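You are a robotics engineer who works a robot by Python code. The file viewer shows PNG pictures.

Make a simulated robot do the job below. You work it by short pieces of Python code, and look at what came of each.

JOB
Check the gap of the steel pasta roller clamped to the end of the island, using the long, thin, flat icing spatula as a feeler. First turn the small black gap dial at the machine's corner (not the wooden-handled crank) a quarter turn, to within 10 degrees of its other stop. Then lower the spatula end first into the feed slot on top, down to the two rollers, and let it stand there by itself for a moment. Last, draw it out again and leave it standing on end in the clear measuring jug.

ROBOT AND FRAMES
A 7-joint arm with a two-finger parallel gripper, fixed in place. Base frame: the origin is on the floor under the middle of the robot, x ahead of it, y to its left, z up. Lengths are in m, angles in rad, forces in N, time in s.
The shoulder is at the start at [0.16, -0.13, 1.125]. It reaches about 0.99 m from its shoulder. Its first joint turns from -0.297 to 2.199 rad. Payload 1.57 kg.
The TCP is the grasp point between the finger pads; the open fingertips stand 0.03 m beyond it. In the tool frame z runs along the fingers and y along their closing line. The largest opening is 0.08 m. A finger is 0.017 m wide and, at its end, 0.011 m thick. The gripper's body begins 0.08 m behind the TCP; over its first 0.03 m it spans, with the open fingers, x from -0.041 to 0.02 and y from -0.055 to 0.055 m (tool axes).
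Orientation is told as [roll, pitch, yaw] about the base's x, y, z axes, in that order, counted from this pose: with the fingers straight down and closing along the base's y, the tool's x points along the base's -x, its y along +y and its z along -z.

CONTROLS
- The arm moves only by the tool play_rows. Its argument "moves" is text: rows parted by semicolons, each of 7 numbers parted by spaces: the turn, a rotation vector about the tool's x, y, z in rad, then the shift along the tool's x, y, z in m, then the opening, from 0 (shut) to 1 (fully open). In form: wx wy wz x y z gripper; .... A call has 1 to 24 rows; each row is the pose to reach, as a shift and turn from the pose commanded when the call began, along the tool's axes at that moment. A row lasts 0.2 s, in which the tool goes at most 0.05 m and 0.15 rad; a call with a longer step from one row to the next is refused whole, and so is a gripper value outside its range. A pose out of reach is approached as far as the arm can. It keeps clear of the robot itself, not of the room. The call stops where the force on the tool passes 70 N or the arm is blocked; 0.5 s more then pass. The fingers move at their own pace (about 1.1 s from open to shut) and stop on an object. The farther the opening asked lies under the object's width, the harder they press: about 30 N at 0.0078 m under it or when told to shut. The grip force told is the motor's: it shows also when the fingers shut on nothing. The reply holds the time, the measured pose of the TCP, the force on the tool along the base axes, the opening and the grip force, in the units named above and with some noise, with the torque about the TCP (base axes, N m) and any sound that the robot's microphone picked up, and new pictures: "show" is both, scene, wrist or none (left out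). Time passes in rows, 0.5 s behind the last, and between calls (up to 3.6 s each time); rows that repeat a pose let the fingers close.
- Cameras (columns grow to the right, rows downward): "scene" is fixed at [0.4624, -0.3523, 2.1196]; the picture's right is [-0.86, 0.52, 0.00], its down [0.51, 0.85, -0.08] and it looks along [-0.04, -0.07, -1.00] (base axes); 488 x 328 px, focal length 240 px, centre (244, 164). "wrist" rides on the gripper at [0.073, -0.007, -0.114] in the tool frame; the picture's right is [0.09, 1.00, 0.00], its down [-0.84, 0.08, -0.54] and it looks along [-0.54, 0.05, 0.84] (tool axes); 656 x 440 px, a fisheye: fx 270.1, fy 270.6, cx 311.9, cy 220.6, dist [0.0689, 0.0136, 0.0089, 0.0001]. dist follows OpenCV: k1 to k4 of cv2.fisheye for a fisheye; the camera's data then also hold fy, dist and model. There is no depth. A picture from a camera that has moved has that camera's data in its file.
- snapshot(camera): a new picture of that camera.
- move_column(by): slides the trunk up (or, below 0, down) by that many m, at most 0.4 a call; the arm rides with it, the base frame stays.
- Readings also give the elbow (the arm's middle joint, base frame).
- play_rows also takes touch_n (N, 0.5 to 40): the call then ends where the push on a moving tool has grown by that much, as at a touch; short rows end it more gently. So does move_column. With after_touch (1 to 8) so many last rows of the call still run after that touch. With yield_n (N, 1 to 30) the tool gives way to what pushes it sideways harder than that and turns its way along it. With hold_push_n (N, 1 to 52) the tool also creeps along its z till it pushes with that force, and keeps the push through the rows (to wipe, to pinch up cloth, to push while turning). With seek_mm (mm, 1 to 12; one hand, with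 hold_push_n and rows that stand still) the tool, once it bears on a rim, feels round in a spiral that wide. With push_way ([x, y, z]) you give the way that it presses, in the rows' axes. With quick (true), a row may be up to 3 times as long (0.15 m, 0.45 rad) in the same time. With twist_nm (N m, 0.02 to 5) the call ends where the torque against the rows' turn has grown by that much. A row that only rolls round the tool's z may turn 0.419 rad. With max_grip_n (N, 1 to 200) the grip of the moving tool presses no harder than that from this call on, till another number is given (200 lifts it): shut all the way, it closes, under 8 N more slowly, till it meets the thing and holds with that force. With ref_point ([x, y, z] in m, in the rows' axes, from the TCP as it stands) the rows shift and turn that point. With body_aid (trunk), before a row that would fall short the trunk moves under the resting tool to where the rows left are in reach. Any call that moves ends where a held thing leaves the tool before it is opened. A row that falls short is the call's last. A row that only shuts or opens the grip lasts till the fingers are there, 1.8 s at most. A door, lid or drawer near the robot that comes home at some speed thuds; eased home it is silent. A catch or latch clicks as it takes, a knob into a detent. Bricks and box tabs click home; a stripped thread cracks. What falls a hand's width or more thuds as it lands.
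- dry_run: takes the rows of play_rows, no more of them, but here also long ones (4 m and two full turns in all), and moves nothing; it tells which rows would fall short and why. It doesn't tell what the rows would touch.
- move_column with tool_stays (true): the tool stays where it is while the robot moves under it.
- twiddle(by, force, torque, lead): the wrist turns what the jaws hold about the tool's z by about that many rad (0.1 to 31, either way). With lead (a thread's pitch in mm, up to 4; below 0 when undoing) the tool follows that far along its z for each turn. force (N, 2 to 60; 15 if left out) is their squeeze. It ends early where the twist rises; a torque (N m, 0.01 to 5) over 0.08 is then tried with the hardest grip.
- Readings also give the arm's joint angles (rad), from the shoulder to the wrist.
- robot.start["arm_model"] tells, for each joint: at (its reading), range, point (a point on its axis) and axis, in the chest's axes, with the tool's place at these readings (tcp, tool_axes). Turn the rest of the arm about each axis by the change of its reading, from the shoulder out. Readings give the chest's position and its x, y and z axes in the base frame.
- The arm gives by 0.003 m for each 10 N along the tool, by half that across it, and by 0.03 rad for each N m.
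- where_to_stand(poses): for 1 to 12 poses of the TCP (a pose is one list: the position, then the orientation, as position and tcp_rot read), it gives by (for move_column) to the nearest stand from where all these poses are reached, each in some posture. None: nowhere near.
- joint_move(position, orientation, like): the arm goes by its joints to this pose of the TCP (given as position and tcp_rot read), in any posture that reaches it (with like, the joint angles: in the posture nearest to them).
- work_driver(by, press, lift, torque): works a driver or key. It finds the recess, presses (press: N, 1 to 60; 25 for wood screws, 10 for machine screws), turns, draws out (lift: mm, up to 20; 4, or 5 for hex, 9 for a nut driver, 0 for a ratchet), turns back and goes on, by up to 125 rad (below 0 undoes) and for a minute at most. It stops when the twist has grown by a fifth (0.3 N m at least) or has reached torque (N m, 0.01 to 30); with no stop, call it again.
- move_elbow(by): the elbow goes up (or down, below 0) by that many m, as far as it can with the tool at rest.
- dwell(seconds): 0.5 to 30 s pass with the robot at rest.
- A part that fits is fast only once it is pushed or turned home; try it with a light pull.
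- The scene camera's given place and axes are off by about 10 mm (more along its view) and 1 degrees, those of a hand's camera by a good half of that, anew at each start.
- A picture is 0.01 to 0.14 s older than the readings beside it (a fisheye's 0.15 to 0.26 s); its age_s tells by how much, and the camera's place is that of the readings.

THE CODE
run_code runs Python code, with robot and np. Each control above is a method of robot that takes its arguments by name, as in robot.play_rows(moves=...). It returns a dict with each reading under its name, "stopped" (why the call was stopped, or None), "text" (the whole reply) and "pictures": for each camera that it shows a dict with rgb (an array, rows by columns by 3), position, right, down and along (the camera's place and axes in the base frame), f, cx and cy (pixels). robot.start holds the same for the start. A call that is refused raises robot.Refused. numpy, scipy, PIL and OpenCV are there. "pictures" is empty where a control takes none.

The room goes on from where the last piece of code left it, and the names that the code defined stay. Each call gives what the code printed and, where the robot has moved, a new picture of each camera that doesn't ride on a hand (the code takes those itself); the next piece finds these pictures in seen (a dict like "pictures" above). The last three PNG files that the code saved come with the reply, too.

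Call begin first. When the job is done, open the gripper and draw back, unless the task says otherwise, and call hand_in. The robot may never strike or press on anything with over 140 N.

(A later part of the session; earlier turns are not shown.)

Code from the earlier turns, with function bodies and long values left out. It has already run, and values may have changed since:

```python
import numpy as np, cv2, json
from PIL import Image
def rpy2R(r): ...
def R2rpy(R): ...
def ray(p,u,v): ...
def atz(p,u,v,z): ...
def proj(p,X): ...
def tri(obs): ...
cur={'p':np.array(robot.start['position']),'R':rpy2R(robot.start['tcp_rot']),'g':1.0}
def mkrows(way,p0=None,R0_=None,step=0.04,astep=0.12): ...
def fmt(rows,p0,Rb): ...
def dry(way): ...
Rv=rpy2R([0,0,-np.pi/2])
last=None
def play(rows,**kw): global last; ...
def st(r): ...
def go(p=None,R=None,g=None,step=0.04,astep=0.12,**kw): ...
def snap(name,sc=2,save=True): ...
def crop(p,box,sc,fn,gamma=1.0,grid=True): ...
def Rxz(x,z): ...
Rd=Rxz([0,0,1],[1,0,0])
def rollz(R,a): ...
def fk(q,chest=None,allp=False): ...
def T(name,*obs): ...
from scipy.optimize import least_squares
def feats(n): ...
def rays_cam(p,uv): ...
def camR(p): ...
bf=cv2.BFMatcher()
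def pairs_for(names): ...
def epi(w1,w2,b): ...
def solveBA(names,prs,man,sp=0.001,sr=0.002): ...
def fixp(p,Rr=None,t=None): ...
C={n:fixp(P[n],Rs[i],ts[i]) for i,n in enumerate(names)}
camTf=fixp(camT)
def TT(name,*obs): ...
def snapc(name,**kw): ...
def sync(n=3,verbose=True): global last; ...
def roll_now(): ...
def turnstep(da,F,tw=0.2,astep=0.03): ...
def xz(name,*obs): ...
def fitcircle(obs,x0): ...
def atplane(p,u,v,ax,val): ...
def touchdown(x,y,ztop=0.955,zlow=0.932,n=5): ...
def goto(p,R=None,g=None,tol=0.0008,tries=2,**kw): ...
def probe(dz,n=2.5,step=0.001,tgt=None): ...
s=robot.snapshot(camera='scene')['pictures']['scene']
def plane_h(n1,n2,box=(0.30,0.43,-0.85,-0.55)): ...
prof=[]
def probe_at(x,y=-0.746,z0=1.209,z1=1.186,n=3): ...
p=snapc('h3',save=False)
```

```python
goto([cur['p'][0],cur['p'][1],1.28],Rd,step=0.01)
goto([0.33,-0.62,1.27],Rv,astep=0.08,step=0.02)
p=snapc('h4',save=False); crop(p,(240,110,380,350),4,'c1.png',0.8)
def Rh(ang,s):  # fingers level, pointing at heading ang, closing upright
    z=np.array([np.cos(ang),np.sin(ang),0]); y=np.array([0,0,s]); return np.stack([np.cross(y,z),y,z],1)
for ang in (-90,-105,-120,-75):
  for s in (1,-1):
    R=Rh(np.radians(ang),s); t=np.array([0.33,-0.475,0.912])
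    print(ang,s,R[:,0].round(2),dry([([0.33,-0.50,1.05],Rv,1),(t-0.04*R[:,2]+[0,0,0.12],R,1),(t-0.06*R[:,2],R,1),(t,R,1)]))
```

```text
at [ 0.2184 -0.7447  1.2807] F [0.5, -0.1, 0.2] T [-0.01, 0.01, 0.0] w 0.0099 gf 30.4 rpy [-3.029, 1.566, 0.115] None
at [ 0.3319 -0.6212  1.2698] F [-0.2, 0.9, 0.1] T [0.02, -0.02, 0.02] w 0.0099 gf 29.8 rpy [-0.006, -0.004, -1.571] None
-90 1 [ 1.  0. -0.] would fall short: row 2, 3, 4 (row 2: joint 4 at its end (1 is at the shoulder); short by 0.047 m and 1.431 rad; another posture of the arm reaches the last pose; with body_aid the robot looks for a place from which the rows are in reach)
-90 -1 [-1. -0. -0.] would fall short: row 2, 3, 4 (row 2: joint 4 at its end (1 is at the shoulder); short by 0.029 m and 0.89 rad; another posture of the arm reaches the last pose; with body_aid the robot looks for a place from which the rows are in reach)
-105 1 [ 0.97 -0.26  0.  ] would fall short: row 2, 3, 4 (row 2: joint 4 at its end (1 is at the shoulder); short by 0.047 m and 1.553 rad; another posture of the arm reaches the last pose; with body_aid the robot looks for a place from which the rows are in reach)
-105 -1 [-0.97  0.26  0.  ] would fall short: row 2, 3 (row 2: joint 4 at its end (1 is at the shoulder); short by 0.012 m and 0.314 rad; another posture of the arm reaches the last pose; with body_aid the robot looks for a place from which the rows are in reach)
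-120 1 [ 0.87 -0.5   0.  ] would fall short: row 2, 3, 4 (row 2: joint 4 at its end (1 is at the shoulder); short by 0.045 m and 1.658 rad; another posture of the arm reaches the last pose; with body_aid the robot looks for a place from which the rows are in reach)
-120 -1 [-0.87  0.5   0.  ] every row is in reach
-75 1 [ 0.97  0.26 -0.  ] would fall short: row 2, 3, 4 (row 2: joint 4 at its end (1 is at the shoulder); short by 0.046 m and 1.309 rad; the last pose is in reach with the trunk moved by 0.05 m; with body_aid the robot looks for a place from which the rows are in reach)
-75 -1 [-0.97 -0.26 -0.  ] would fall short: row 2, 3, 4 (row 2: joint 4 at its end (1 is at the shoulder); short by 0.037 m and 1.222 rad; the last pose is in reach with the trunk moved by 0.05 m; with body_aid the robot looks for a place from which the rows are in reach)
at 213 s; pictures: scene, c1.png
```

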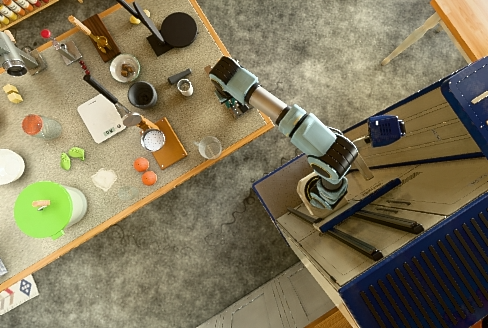

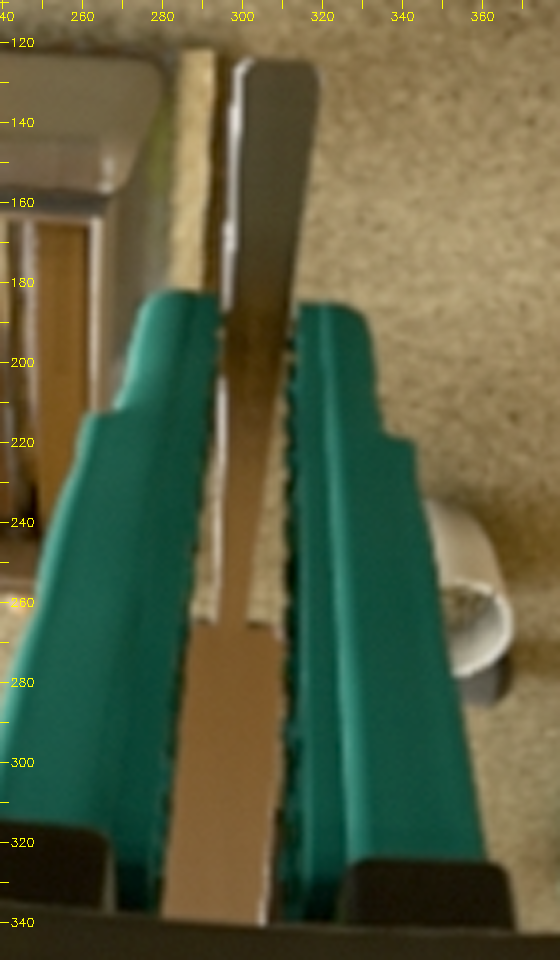

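```python
print('base plate', [atz(C['f0'],u,v,0.912).round(3).tolist() for u,v in [(138,115),(248,116.5),(251,254)]])
print('edge', [atz(C['f1'],u,v,0.906).round(4).tolist() for u,v in [(48,33),(250,10),(400,25)]])
ang=np.radians(-135); dsp=np.array([np.cos(ang),np.sin(ang),0])
cross=np.array([0.38,-0.512,0.0])
Rl=rpy2R([0,0,ang]); pl=cross-0.014*dsp+[0,0,0.94]
Rg=Rh(ang,-1); tg=cross-0.048*dsp+[0,0,0.912]
print(dry([(pl+[0,0,0.15],Rl,0),(pl,Rl,0),(pl+[0,0,0.1],Rl,1),(tg-0.05*dsp+[0,0,0.12],Rg,1),(tg-0.07*dsp,Rg,1),(tg,Rg,1),(tg+[0,0,0.1],Rg,1),(tg+[0,0,0.2],Rg,1),([0.36,-0.55,1.26],Rv,0),([0.236,-0.745,1.26],Rv,0),([0.236,-0.745,1.08],Rv,0)]))
```

```text
base plate [[0.158, -0.647, 0.912], [0.307, -0.648, 0.912], [0.306, -0.856, 0.912]]
edge [[0.1566, -0.5137, 0.906], [0.3349, -0.512, 0.906], [0.4394, -0.5112, 0.906]]
every row is in reach
at 213 s; pictures: scene
```

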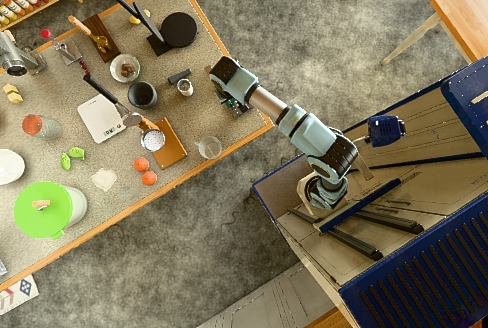

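```python
goto([0.36,-0.50,1.15],Rl,step=0.03,astep=0.1)
goto(pl+[-0.008,0.003,0.10],Rl,step=0.02)
goto(pl+[0,0,0.015],Rl,step=0.01,touch_n=4)
r,F,Tq=probe(0,n=4,tgt=pl+[0,0,-0.002])
p=snapc('i0')
```

```text
at [ 0.3582 -0.4975  1.1504] F [0.5, -0.9, -0.4] T [-0.02, -0.04, 0.01] w 0.0099 gf 30.2 rpy [-0.002, 0.0, -2.36] None
at [ 0.3829 -0.5025  1.04  ] F [0.6, -0.5, 0.1] T [0.03, -0.03, -0.02] w 0.0099 gf 30.3 rpy [-0.002, 0.0, -2.36] None
at [ 0.3898 -0.5029  0.9535] F [-0.7, -0.9, -0.3] T [0.05, -0.02, 0.01] w 0.0099 gf 29.6 rpy [-0.004, -0.001, -2.349] None
stop: stopped in row 16: the force on the tool changed by as much as was asked; the commanded pose now lies on the row's line, as far along as the tool got [0.3904, -0.5007, 0.9411] [0.5, 0.9, 0.6] [-0.02, 0.02, 0.0]
sync [ 0.3904 -0.5007  0.9412] F [-0.07  0.2  -0.13] T [-0.017  0.027 -0.003] w 0.0099 gf 30.4
at 228 s; pictures: scene, i0.png
```

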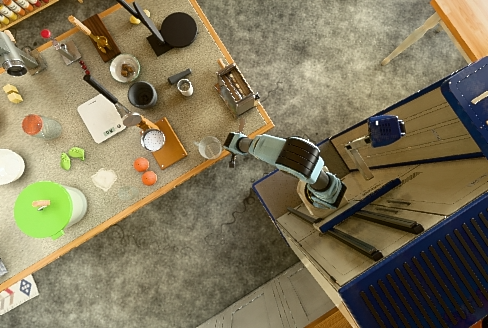

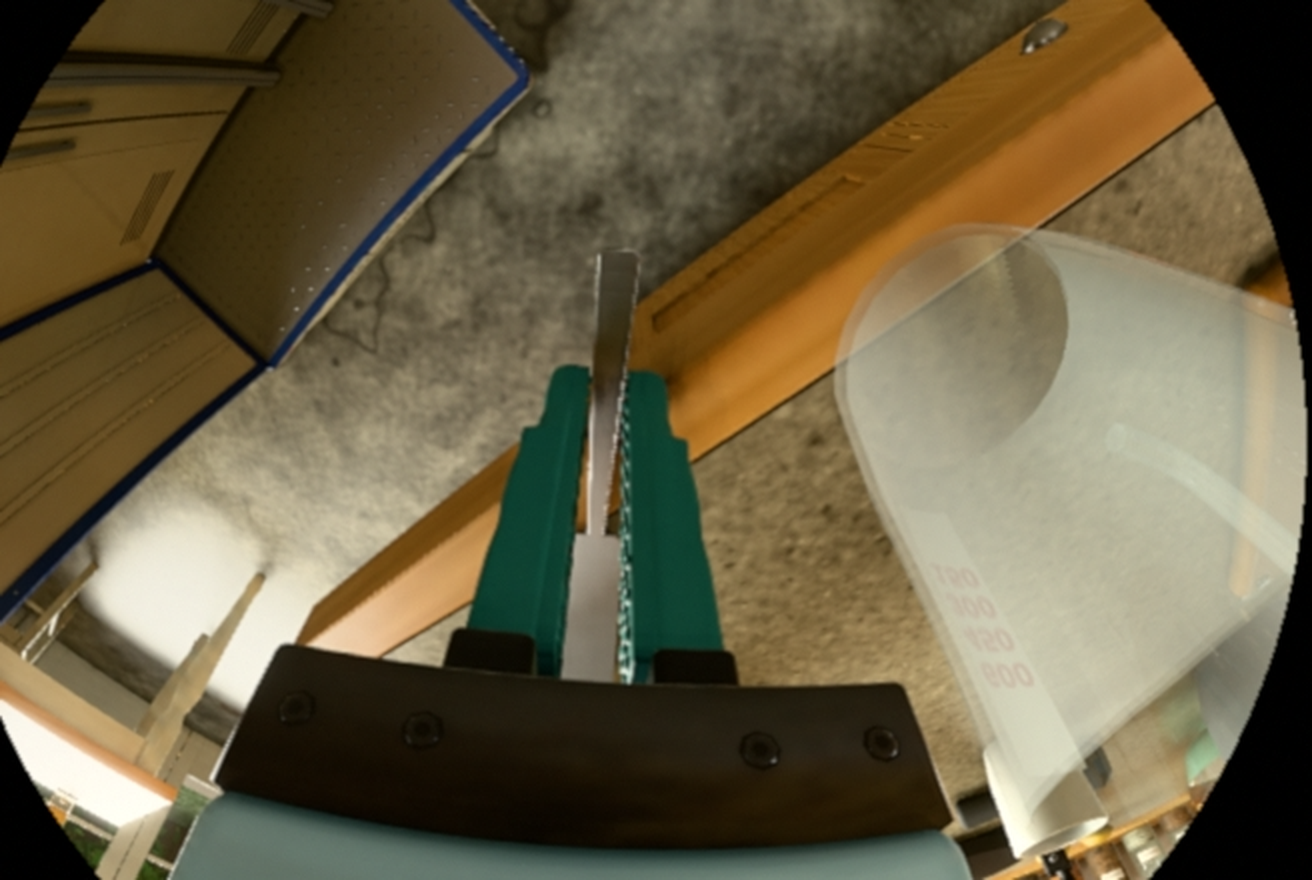

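```python
r=play([(cur['p'],cur['R'],0.3)]); st(r)
goto(cur['p']+[0,0,0.03],step=0.01)
goto(cur['p']+[-0.02,0,0.05],g=0.8,step=0.02); sync(2)
p=snapc('i1')
```

```text
t 228.3 p [0.3901, -0.5006, 0.941] rpy [0.003, -0.003, -2.353] F [-0.2, -0.9, 1.0] T [-0.01, 0.0, 0.02] w 0.0237 gf 0.1 q [1.014, 0.501, -0.002, 2.131, 0.0, 0.508, 1.337] el [0.2778, -0.3269, 1.4565] stop None {}
at [ 0.3896 -0.5016  0.9696] F [-0.1, 0.1, 0.8] T [-0.01, -0.02, 0.02] w 0.0237 gf 0.1 rpy [0.003, -0.003, -2.353] None
at [ 0.3677 -0.5015  1.0179] F [0.0, 0.2, -0.6] T [0.01, 0.03, 0.01] w 0.0637 gf 0.1 rpy [0.003, -0.003, -2.353] None
sync [ 0.3678 -0.5015  1.0178] F [0.05 0.1  0.  ] T [-0.01   0.01   0.005] w 0.0637 gf 0.1
at 232 s; pictures: scene, i1.png
```

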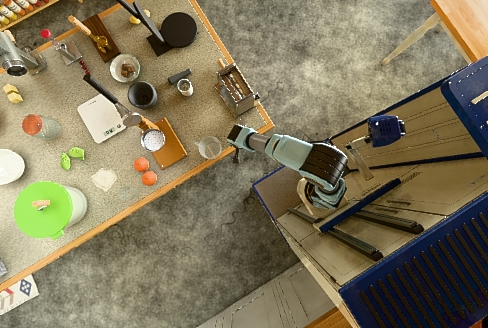

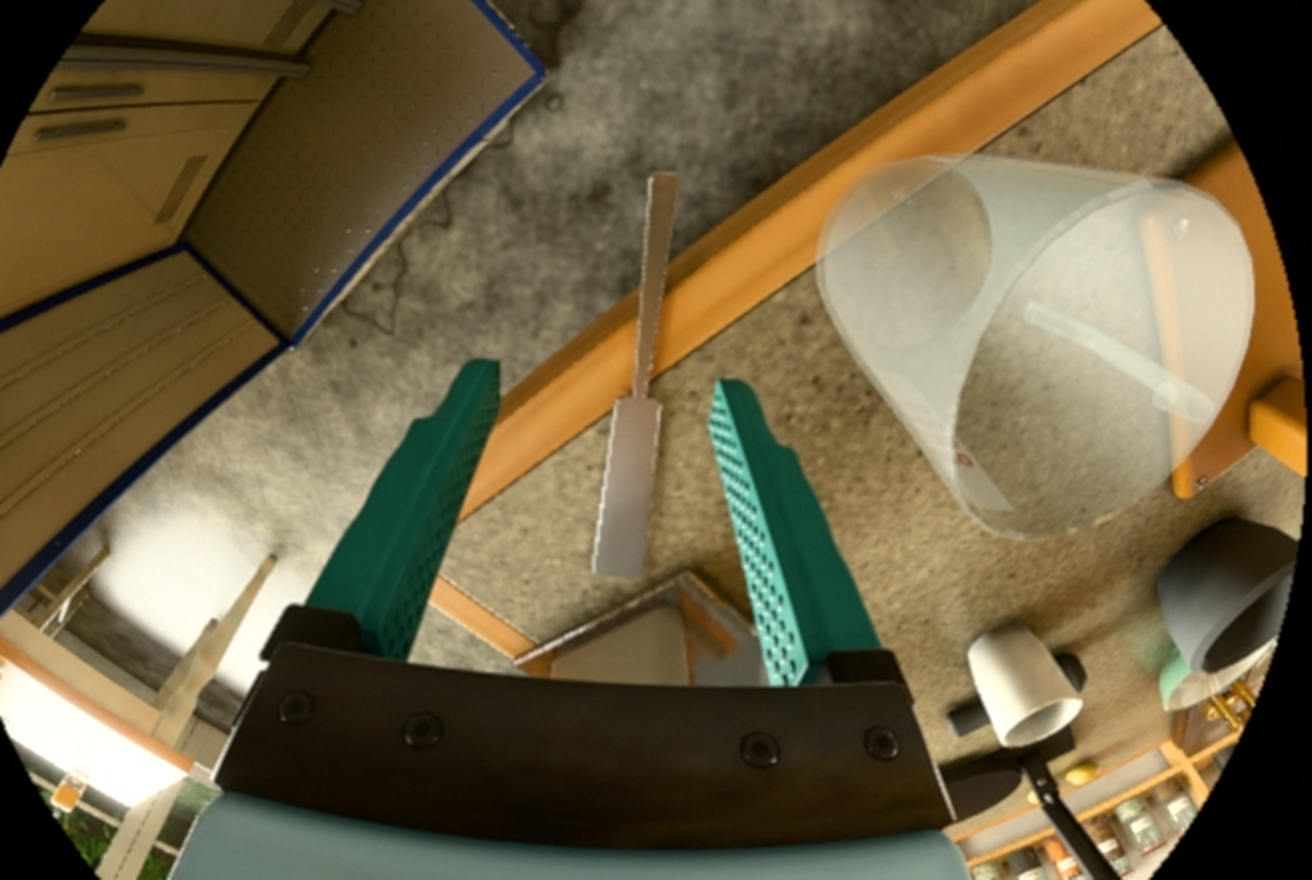

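```python
for z in (0.909,0.914):
    print([atz(C['i1'],u,v,z).round(4).tolist() for u,v in [(331.5,86),(319.5,199),(308.5,287)]])
He=atz(C['i1'],331.5,86,0.912); Ti=atz(C['i1'],308.5,287,0.912); dd=(Ti-He)/np.linalg.norm(Ti-He); print(np.degrees(np.arctan2(dd[1],dd[0])),np.linalg.norm(Ti-He))
goto([0.40,-0.46,1.06],Rl,g=0.6)
goto(tg-0.055*dsp+[0,0,0.12],Rg,astep=0.1); st(last)
goto(tg-0.075*dsp+[0,0,0.0],Rg,step=0.02,touch_n=6); st(last); sync(2)
p=snapc('j0')
```

```text
[[0.4224, -0.4711, 0.909], [0.3523, -0.543, 0.909], [0.2702, -0.6251, 0.909]]
[[0.4224, -0.4706, 0.914], [0.3539, -0.5409, 0.914], [0.2736, -0.6211, 0.914]]
-134.67614618642855 0.2136097055549589
at [ 0.4002 -0.459   1.0598] F [1.0, -0.3, 0.7] T [-0.06, -0.04, 0.03] w 0.0479 gf 0.1 rpy [0.003, 0.004, -2.353] None
at [ 0.4545 -0.44    1.0347] F [0.3, -0.2, 0.3] T [-0.01, 0.01, 0.02] w 0.0479 gf 0.1 rpy [-1.569, 0.0, -0.786] None
t 238.8 p [0.4545, -0.44, 1.0347] rpy [-1.569, 0.0, -0.786] F [0.3, -0.2, 0.3] T [-0.01, 0.01, 0.02] w 0.0479 gf 0.1 q [0.316, 0.845, -0.007, 1.976, -1.126, 1.707, 1.278] el [0.4701, -0.2326, 1.3615] stop None {}
at [ 0.4658 -0.4255  0.9086] F [0.0, -0.5, -0.4] T [-0.03, 0.02, -0.01] w 0.0479 gf 0.1 rpy [-1.571, 0.0, -0.786] None
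t 244.7 p [0.4658, -0.4255, 0.9086] rpy [-1.571, 0.0, -0.786] F [0.0, -0.5, -0.4] T [-0.03, 0.02, -0.01] w 0.0479 gf 0.1 q [0.297, 1.143, 0.012, 1.822, -1.084, 1.663, 1.419] el [0.5245, -0.2415, 1.2571] stop None {}
sync [ 0.4657 -0.4255  0.9086] F [ 0.15  0.2  -0.2 ] T [ 0.    -0.025  0.04 ] w 0.0479 gf 0.0
at 246 s; pictures: scene, j0.png
```

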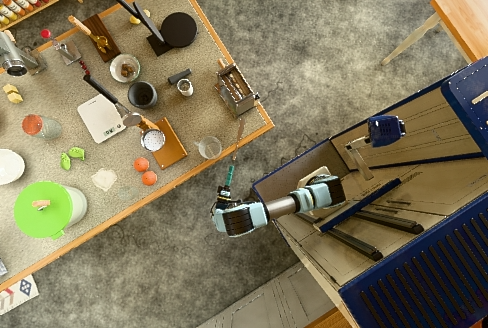

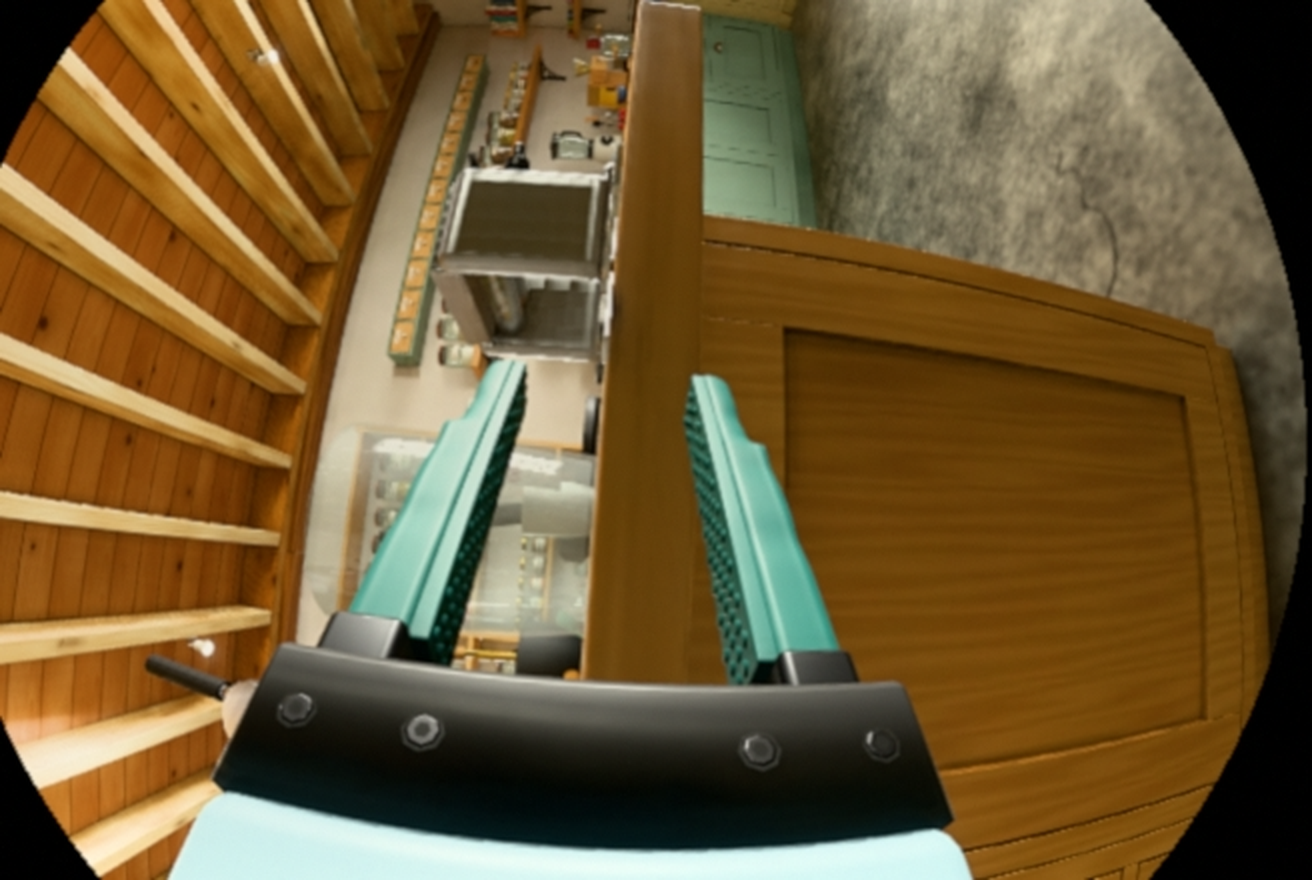

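```python
tg2=He+0.007*dsp; tg2[2]=0.9135
goto(tg2-0.025*dsp,Rg,step=0.01,touch_n=4)
goto(tg2,Rg,step=0.005,touch_n=4); sync(2)
p=snapc('j1'); a=crop(p,(250,60,370,260),6,'c1.png',0.7)
for X in (He,Ti): print(proj(p,X))
```

```text
at [ 0.436  -0.4573  0.9175] F [-0.1, 0.4, 0.4] T [-0.01, -0.01, 0.0] w 0.0479 gf 0.0 rpy [-1.571, 0.0, -0.786] None
at [ 0.4175 -0.4763  0.9135] F [0.0, -0.6, 0.2] T [-0.02, -0.01, 0.0] w 0.0479 gf 0.0 rpy [-1.571, 0.0, -0.786] None
sync [ 0.4175 -0.4763  0.9135] F [0.05 0.6  0.  ] T [-0.015 -0.01   0.01 ] w 0.0479 gf 0.0
[298.30796354 231.83368454]
[306.18752038 128.98086581]
at 252 s; pictures: scene, j1.png, c1.png
```

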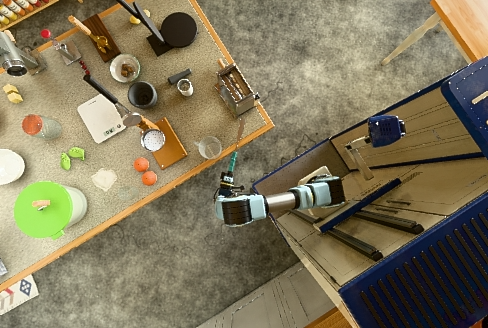

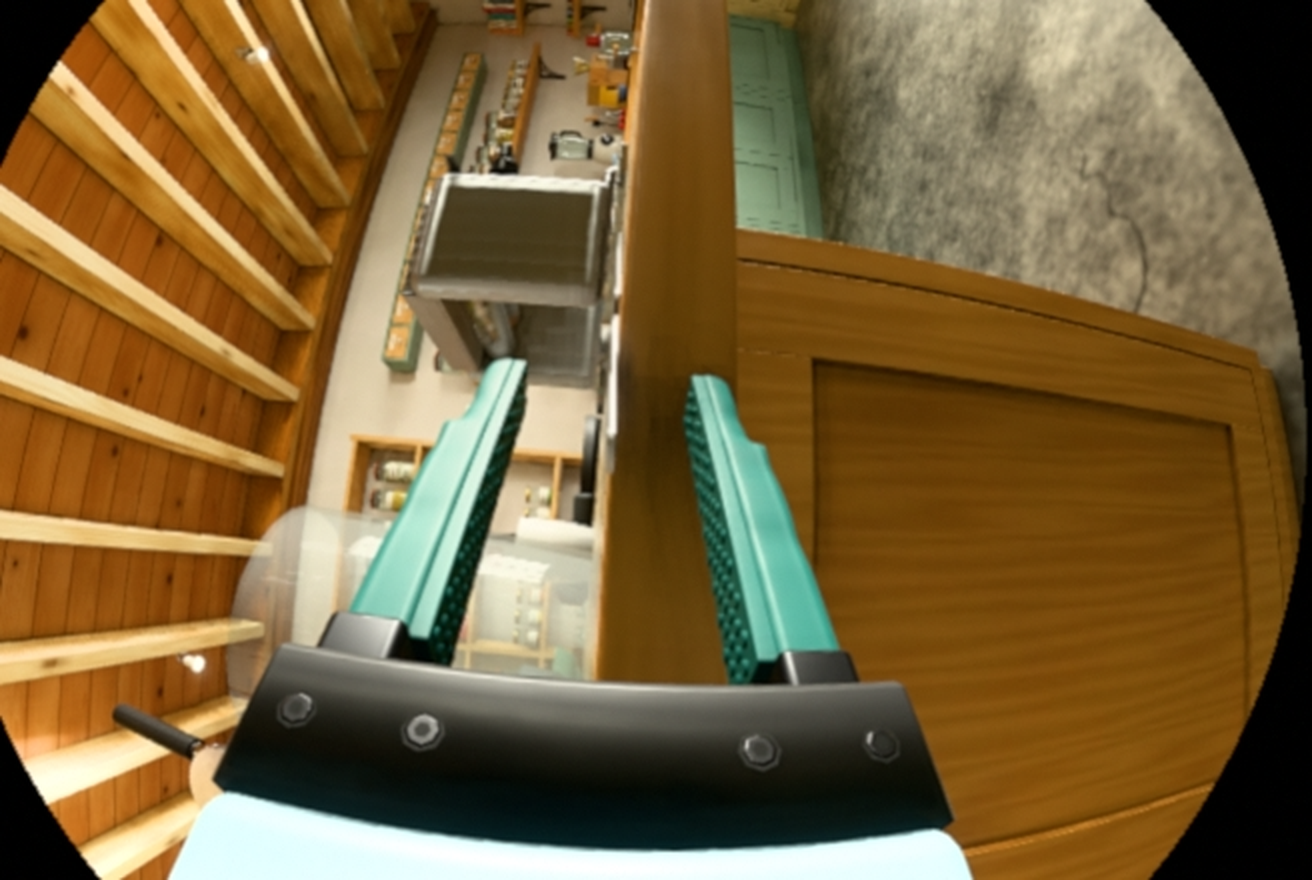

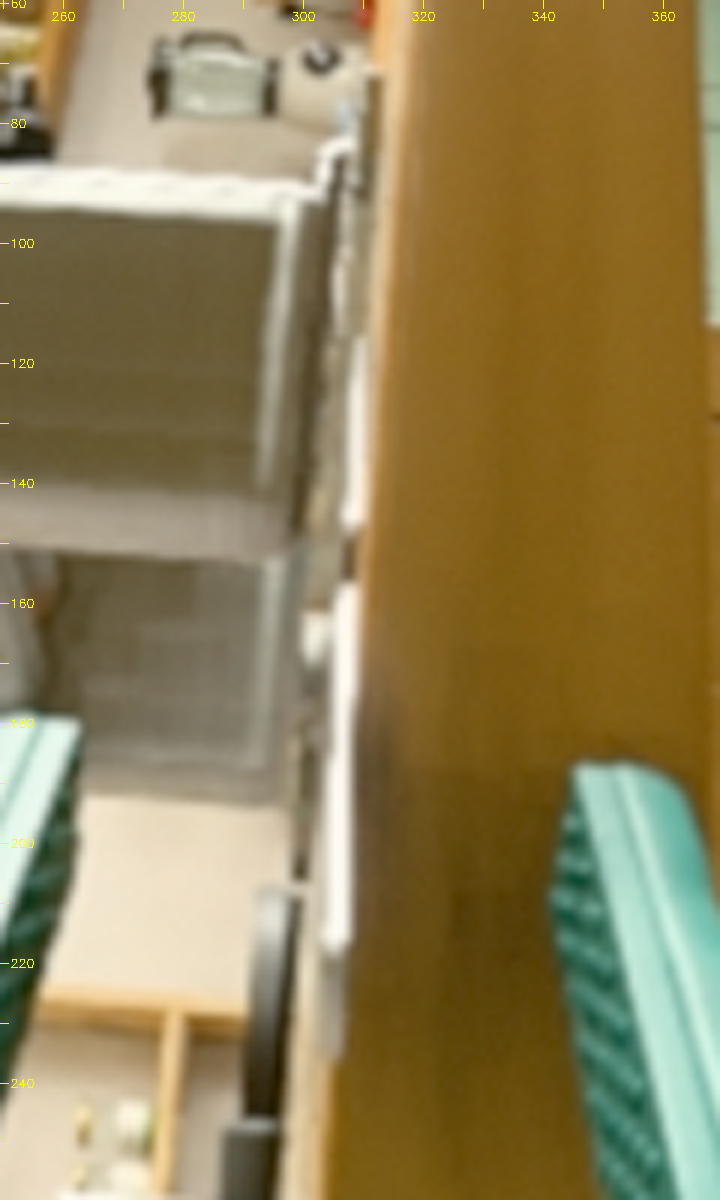

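```python
goto([tg2[0],tg2[1],0.9118],Rg,g=0.25)
r=play([(cur['p'],cur['R'],0.0)]); st(r); sync(2)
p=snapc('j2',save=False); a=crop(p,(250,80,370,260),6,'c1.png',0.7)
goto(cur['p']+[0,0,0.03],step=0.005); sync(3)
p=snapc('j3',save=False); b=crop(p,(250,80,370,260),6,'c1.png',0.7)
Image.fromarray(np.hstack([a,b])).save('c1.png')
```

```text
at [ 0.4158 -0.4762  0.9109] F [-0.3, -0.3, -0.6] T [-0.02, -0.02, 0.0] w 0.0202 gf 0.1 rpy [-1.571, 0.002, -0.786] None
t 253.6 p [0.416, -0.4746, 0.9117] rpy [-1.574, 0.003, -0.784] F [-0.3, 0.0, 1.3] T [-0.07, 0.02, 0.02] w 0.0033 gf 30.1 q [0.379, 1.124, -0.049, 1.916, -1.183, 1.569, 1.459] el [0.5113, -0.2724, 1.263] stop None {}
sync [ 0.4159 -0.4746  0.9117] F [ 0.3 -0.1  2.7] T [-0.07   0.06   0.025] w 0.0033 gf 30.2
at [ 0.418  -0.4764  0.9399] F [-0.4, 0.0, -0.8] T [0.06, -0.03, -0.02] w 0.0033 gf 30.3 rpy [-1.573, 0.003, -0.783] None
sync [ 0.418  -0.4764  0.9399] F [0.17 0.43 0.1 ] T [ 0.037 -0.02  -0.01 ] w 0.0033 gf 29.4
at 258 s; pictures: scene, c1.png
```

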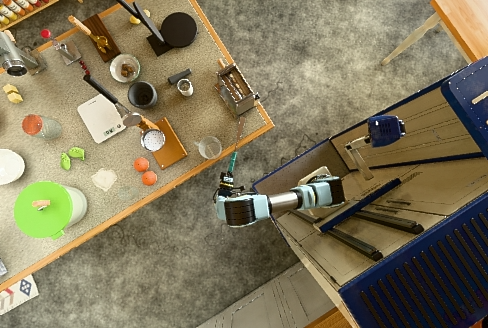

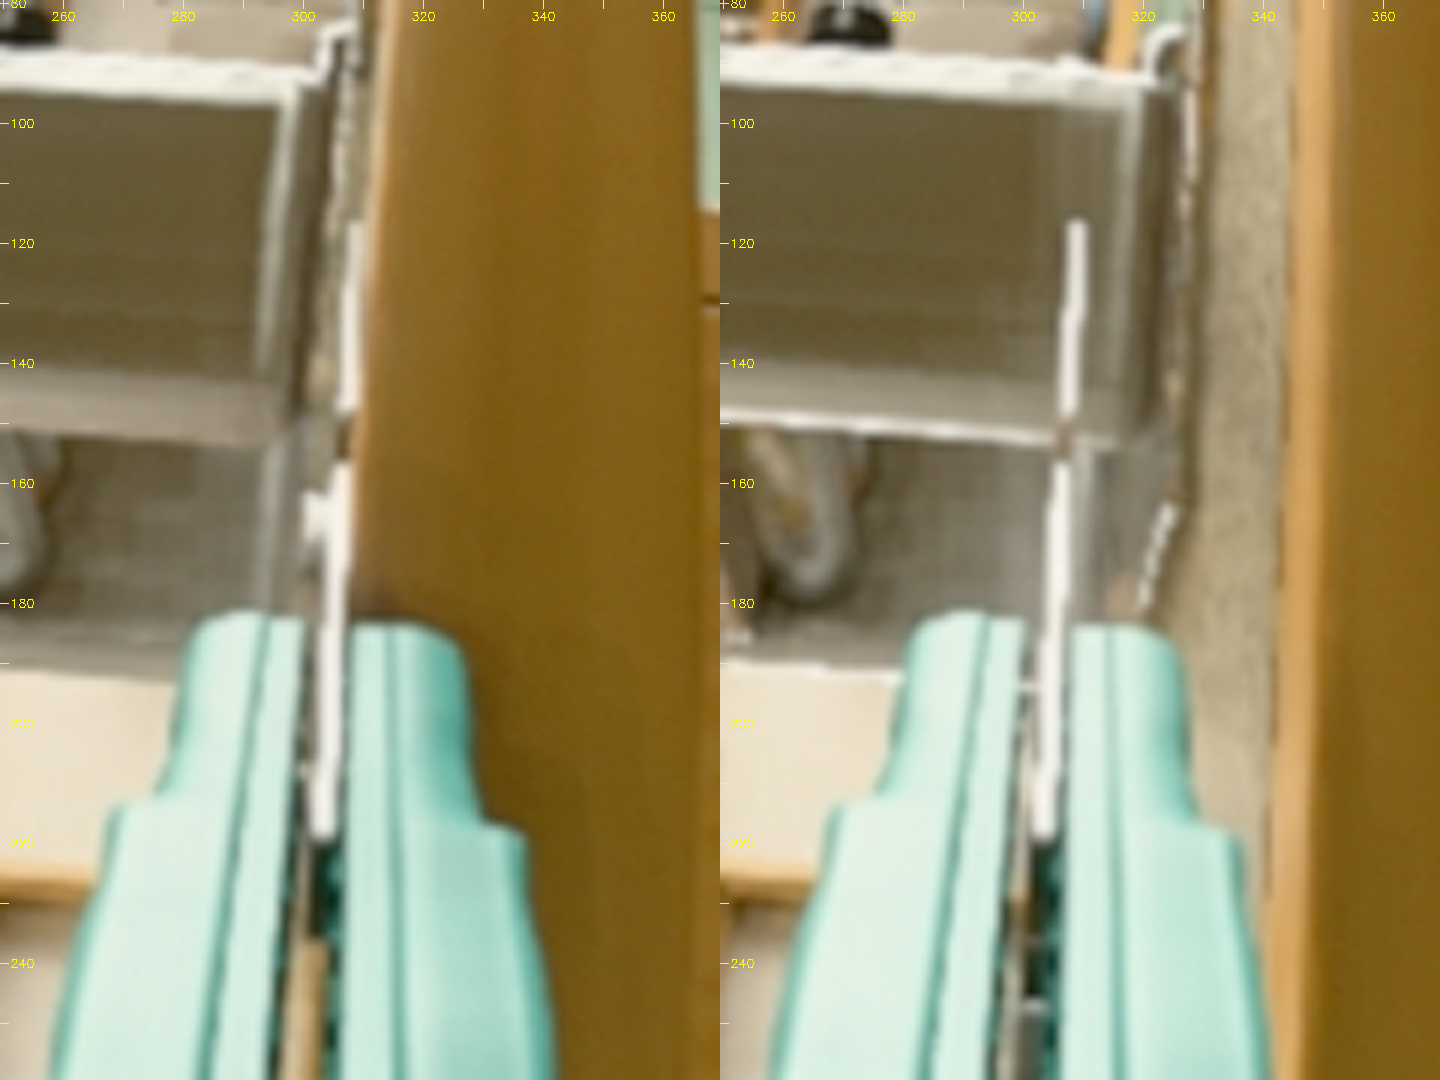

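```python
way=[([0.43,-0.47,1.10],Rg,0),([0.46,-0.50,1.20],Rg,0),([0.37,-0.60,1.28],Rv,0),([0.236,-0.745,1.29],Rv,0)]
d=dry(way); print(d)
if d.startswith('every'):
    for p_,R_,g_ in way: goto(p_,R_,0.0,step=0.025,astep=0.09)
    st(last); sync(2)
    p=snapc('k0'); crop(p,(250,60,370,220),7,'c1.png',0.7)
```

```text
every row is in reach
at [ 0.4265 -0.47    1.1003] F [-0.5, -1.0, -0.2] T [0.04, -0.06, 0.01] w 0.0033 gf 30.1 rpy [-1.576, 0.002, -0.786] None
at [ 0.4644 -0.4993  1.1994] F [0.1, 0.6, -0.3] T [0.08, -0.07, -0.01] w 0.0033 gf 30.1 rpy [-1.572, 0.001, -0.785] None
at [ 0.3662 -0.6012  1.278 ] F [0.2, 0.3, 0.1] T [-0.02, 0.01, 0.02] w 0.0033 gf 29.6 rpy [0.003, 0.003, -1.573] None
at [ 0.2372 -0.7425  1.2927] F [-0.1, 0.1, -0.5] T [0.03, 0.01, 0.01] w 0.0033 gf 29.6 rpy [0.003, 0.003, -1.573] None
t 269.9 p [0.2372, -0.7425, 1.2927] rpy [0.003, 0.003, -1.573] F [-0.1, 0.1, -0.5] T [0.03, 0.01, 0.01] w 0.0033 gf 29.6 q [1.372, 0.639, -0.176, 0.782, 0.11, 1.73, 0.077] el [0.207, -0.3958, 1.4287] stop None {}
sync [ 0.2374 -0.7424  1.2926] F [ 0.2 -0.3 -0.6] T [0.02  0.01  0.035] w 0.0033 gf 30.0
at 271 s; pictures: scene, k0.png, c1.png
```

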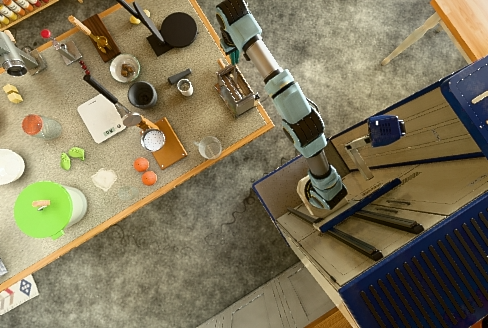

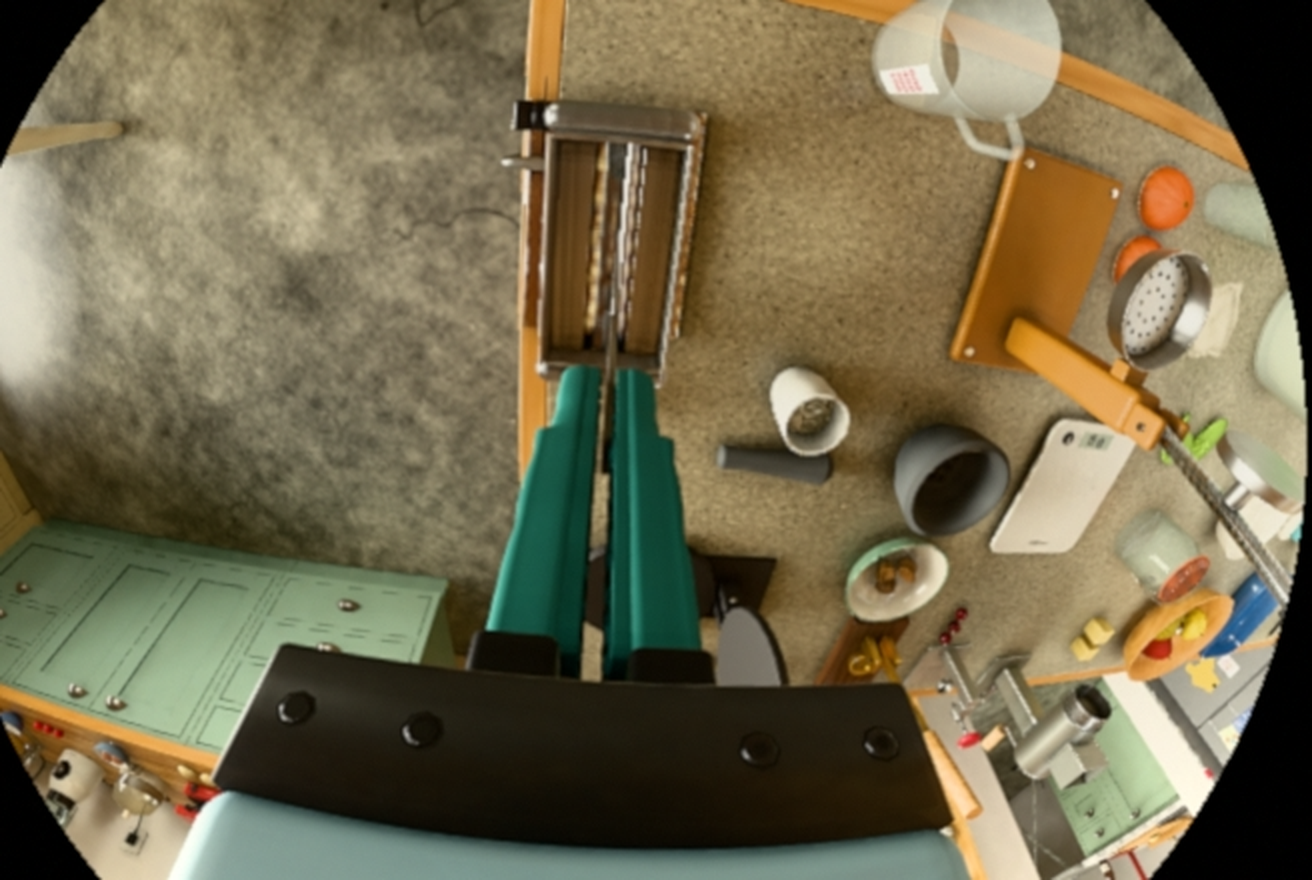

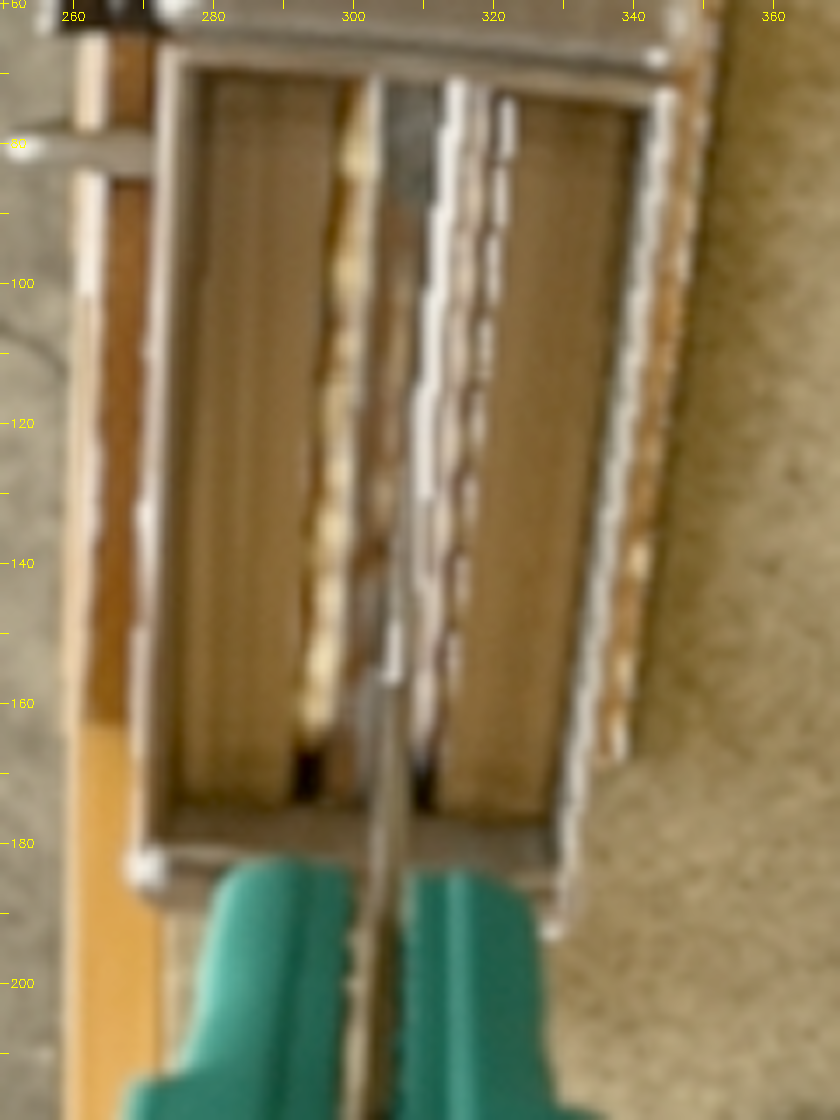

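```python
print('tip in tool',atplane(camTf,309,116,2,0.207).round(4))
goto([0.2345,-0.745,1.248],Rv,step=0.005,touch_n=3); sync(2)
def look(n,box=(275,80,345,190),sc=10,fn='c1.png'):
    p=snapc(n,save=False); a=crop(p,box,sc,fn,0.7)
    for X,col in [([0.2363,y,1.012],(255,0,0)) for y in (-0.70,-0.715)]:
        u,v=proj(p,X); cv2.circle(a,(int((u-box[0]+.5)*sc),int((v-box[1]+.5)*sc)),3,col,-1)
    cv2.circle(a,(int((309-box[0]+.5)*sc),int((116-box[1]+.5)*sc)),3,(0,255,0),-1)
    Image.fromarray(a).save(fn); return a
look('k1')
```

```text
tip in tool [0.0151 0.0004 0.207 ]
at [ 0.2342 -0.7455  1.2475] F [-0.2, 0.2, -0.5] T [0.02, 0.0, -0.04] w 0.0033 gf 29.6 rpy [-0.001, -0.004, -1.565] None
sync [ 0.2342 -0.7455  1.2475] F [-0.1 -0.3 -0.6] T [0.    0.01  0.005] w 0.0033 gf 29.9
at 275 s; pictures: scene, c1.png
```

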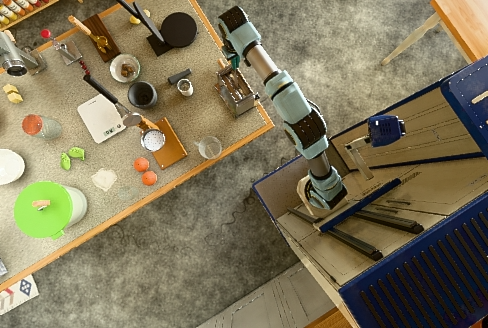

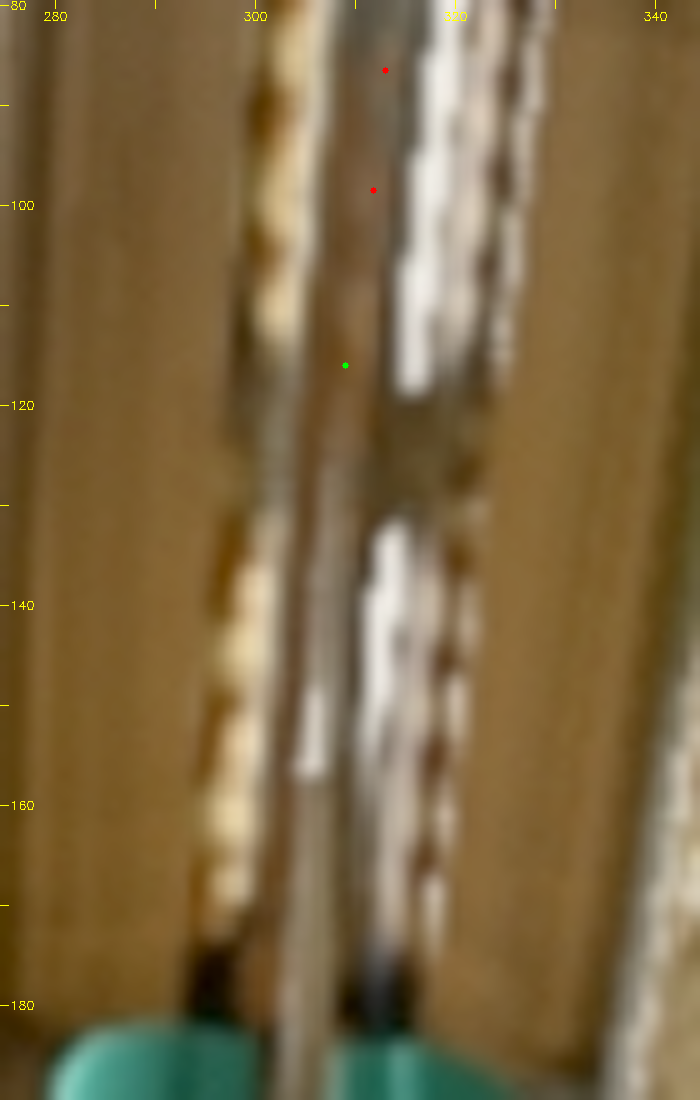

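```python
r,F,Tq=probe(0,n=3,tgt=[0.2352,-0.7455,1.224])
a=look('k2')
if r['stopped'] is None:
    r,F,Tq=probe(0,n=3,tgt=[0.2352,-0.7455,1.201])
    b=look('k3'); Image.fromarray(np.hstack([a,b])).save('c1.png')
```

```text
stop: stopped in row 15: the force on the tool changed by as much as was asked; the commanded pose now lies on the row's line, as far along as the tool got [0.2355, -0.7453, 1.2346] [0.6, 0.9, -0.6] [-0.06, -0.18, 0.0]
sync [ 0.2354 -0.7453  1.2346] F [ 0.2  -0.27 -0.57] T [-0.033 -0.147 -0.027] w 0.0033 gf 30.2
at 280 s; pictures: scene, c1.png
```

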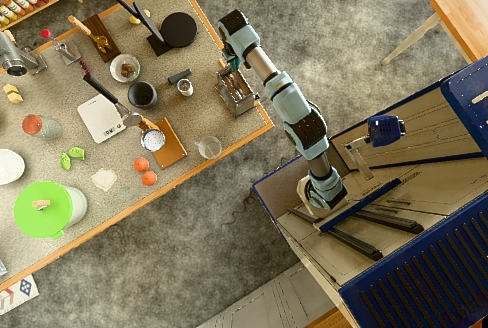

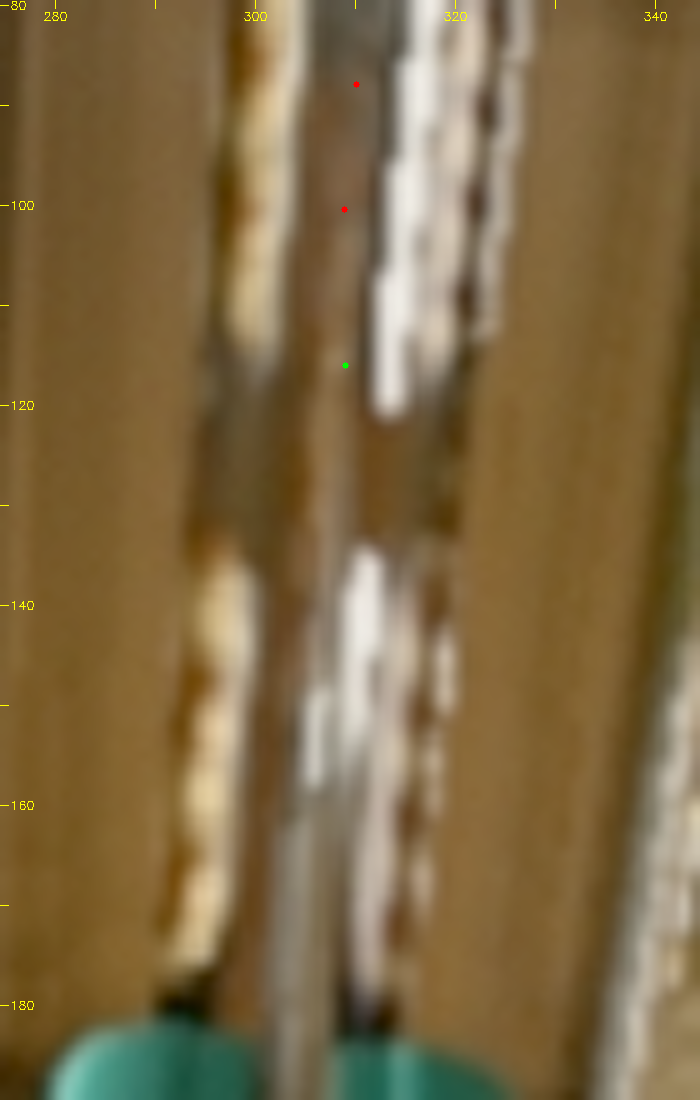

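```python
def xzfit(obs,x0):
    # rays tangent to a cylinder along y
    def res(x):
        out=[]
        for n,u,v in obs:
            p=C[n];d=ray(p,u,v);nn=np.array([d[2],-d[0]]);nn/=np.linalg.norm(nn)
            out.append(abs(nn@(x[:2]-p['position'][[0,2]]))-x[2])
        return out
    s=least_squares(res,x0);print(s.x.round(4),np.round(s.fun,4))
for n,u,v in [('r4',311.5,200),('r2',309,90),('b2',400,128),('b1',380,147.5),('r4',344,200),('r2',272,90)]:
    print(n,atplane(C[n],u,v,0,0.2205).round(4))
def rd(n=3):
    F,Tq=sync(n,False); tip=cur['p']+cur['R']@np.array([0,0.0004,0.207])
    print('tcp',cur['p'].round(4),'tip',tip.round(4),'F',F.round(2),'T',Tq.round(3),'w',last['grip_width']); return F,Tq
rd()
for i in range(3):
    play([(cur['p']+[0.001,0,0],cur['R'],0.0)]); F,Tq=rd()
    if Tq[1]>-0.03: break
r,F,Tq=probe(-0.012,n=4); rd()
a=look('k3')
```

```text
r4 [ 0.2205 -0.72    0.9997]
r2 [ 0.2205 -0.7133  0.9999]
b2 [ 0.2205 -0.745   0.9996]
b1 [ 0.2205 -0.7444  0.9979]
r4 [ 0.2205 -0.7192  1.0336]
r2 [ 0.2205 -0.7085  1.0318]
tcp [ 0.2354 -0.7453  1.2346] tip [ 0.2362 -0.7459  1.0276] F [ 0.33 -0.5  -0.53] T [-0.043 -0.15  -0.023] w 0.0033
tcp [ 0.2351 -0.7457  1.2353] tip [ 0.2355 -0.7465  1.0283] F [ 0.4  -0.23 -0.27] T [-0.01  -0.073 -0.007] w 0.0033
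tcp [ 0.2363 -0.7448  1.2337] tip [ 0.2362 -0.7456  1.0267] F [-0.33 -0.3  -0.4 ] T [-0.013  0.017 -0.017] w 0.0033
stop: stopped in row 3: the force on the tool changed by as much as was asked; the commanded pose now lies on the row's line, as far along as the tool got [0.236, -0.7453, 1.2338] [1.0, -0.3, 0.8] [0.02, 0.0, -0.02]
sync [ 0.236  -0.7455  1.234 ] F [0.53 0.07 0.33] T [ 0.013 -0.013 -0.01 ] w 0.0033 gf 29.6
tcp [ 0.2363 -0.7458  1.2342] tip [ 0.2363 -0.7467  1.0272] F [-0.3   0.33 -0.13] T [-0.003 -0.017  0.01 ] w 0.0033
at 290 s; pictures: scene, c1.png
```

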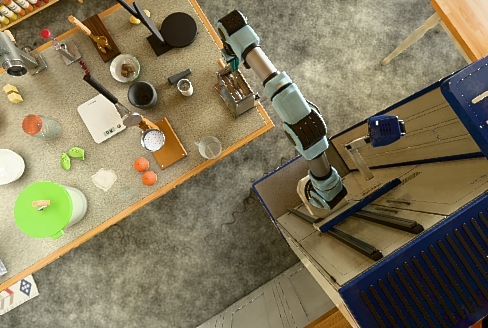

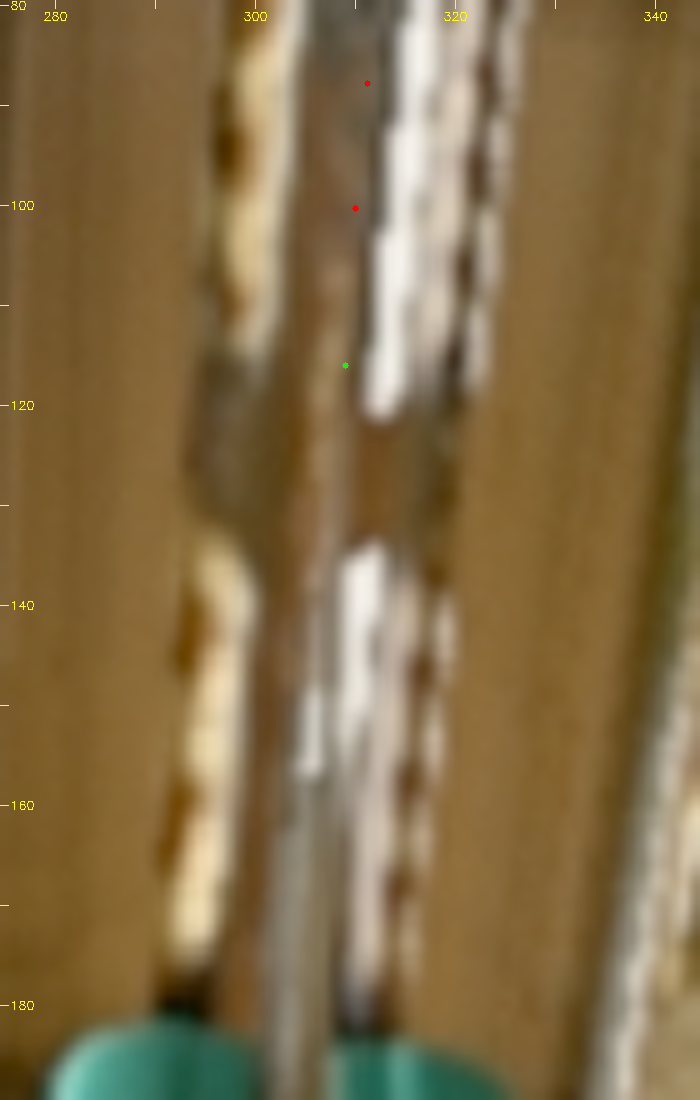

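```python
def probe2(x,y=-0.7455,z0=1.246,z1=1.225,n=3):
    play(mkrows([(np.array([cur['p'][0],cur['p'][1],z0]),Rv,0.0)],step=0.005)); 
    play(mkrows([(np.array([x,y,z0]),Rv,0.0)],step=0.005),touch_n=3); sync(1,False)
    rows=mkrows([(np.array([x,y,z1]),Rv,0.0)],step=0.001)[:24]
    r=robot.play_rows(moves=fmt(rows,cur['p'],cur['R']),touch_n=n)
    print('x %.4f'%x,r['stopped'] is not None,end=' '); rd(2); return r
for x in (0.223,0.227,0.231,0.240,0.244,0.248):
    r=probe2(x)
    if r['stopped'] is None: break
a=look('k4')
```

```text
x 0.2230 True tcp [ 0.2249 -0.7466  1.2387] tip [ 0.229  -0.7458  1.0317] F [ 2.65 -0.9  -0.6 ] T [-0.055 -0.56   0.   ] w 0.0034
x 0.2270 True tcp [ 0.2255 -0.7441  1.2428] tip [ 0.2226 -0.7435  1.0358] F [-0.15 -0.05 -0.25] T [ 0.015 -0.045  0.035] w 0.0033
x 0.2310 True tcp [ 0.232  -0.7455  1.2343] tip [ 0.2357 -0.7457  1.0273] F [ 1.6 -0.1 -0.1] T [-0.03  -0.315 -0.035] w 0.0033
x 0.2400 True tcp [ 0.2389 -0.7462  1.2372] tip [ 0.2391 -0.746   1.0302] F [0.   0.05 1.6 ] T [0.02  0.025 0.01 ] w 0.0033
x 0.2440 True tcp [ 0.2441 -0.7454  1.2413] tip [ 0.2443 -0.7451  1.0343] F [ 0.25  0.2  -0.45] T [-0.025 -0.015 -0.015] w 0.0033
x 0.2480 True tcp [ 0.2488 -0.7468  1.2427] tip [ 0.249  -0.7464  1.0357] F [ 0.15  0.05 -0.35] T [0.02 0.05 0.  ] w 0.0033
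at 323 s; pictures: scene, c1.png
```

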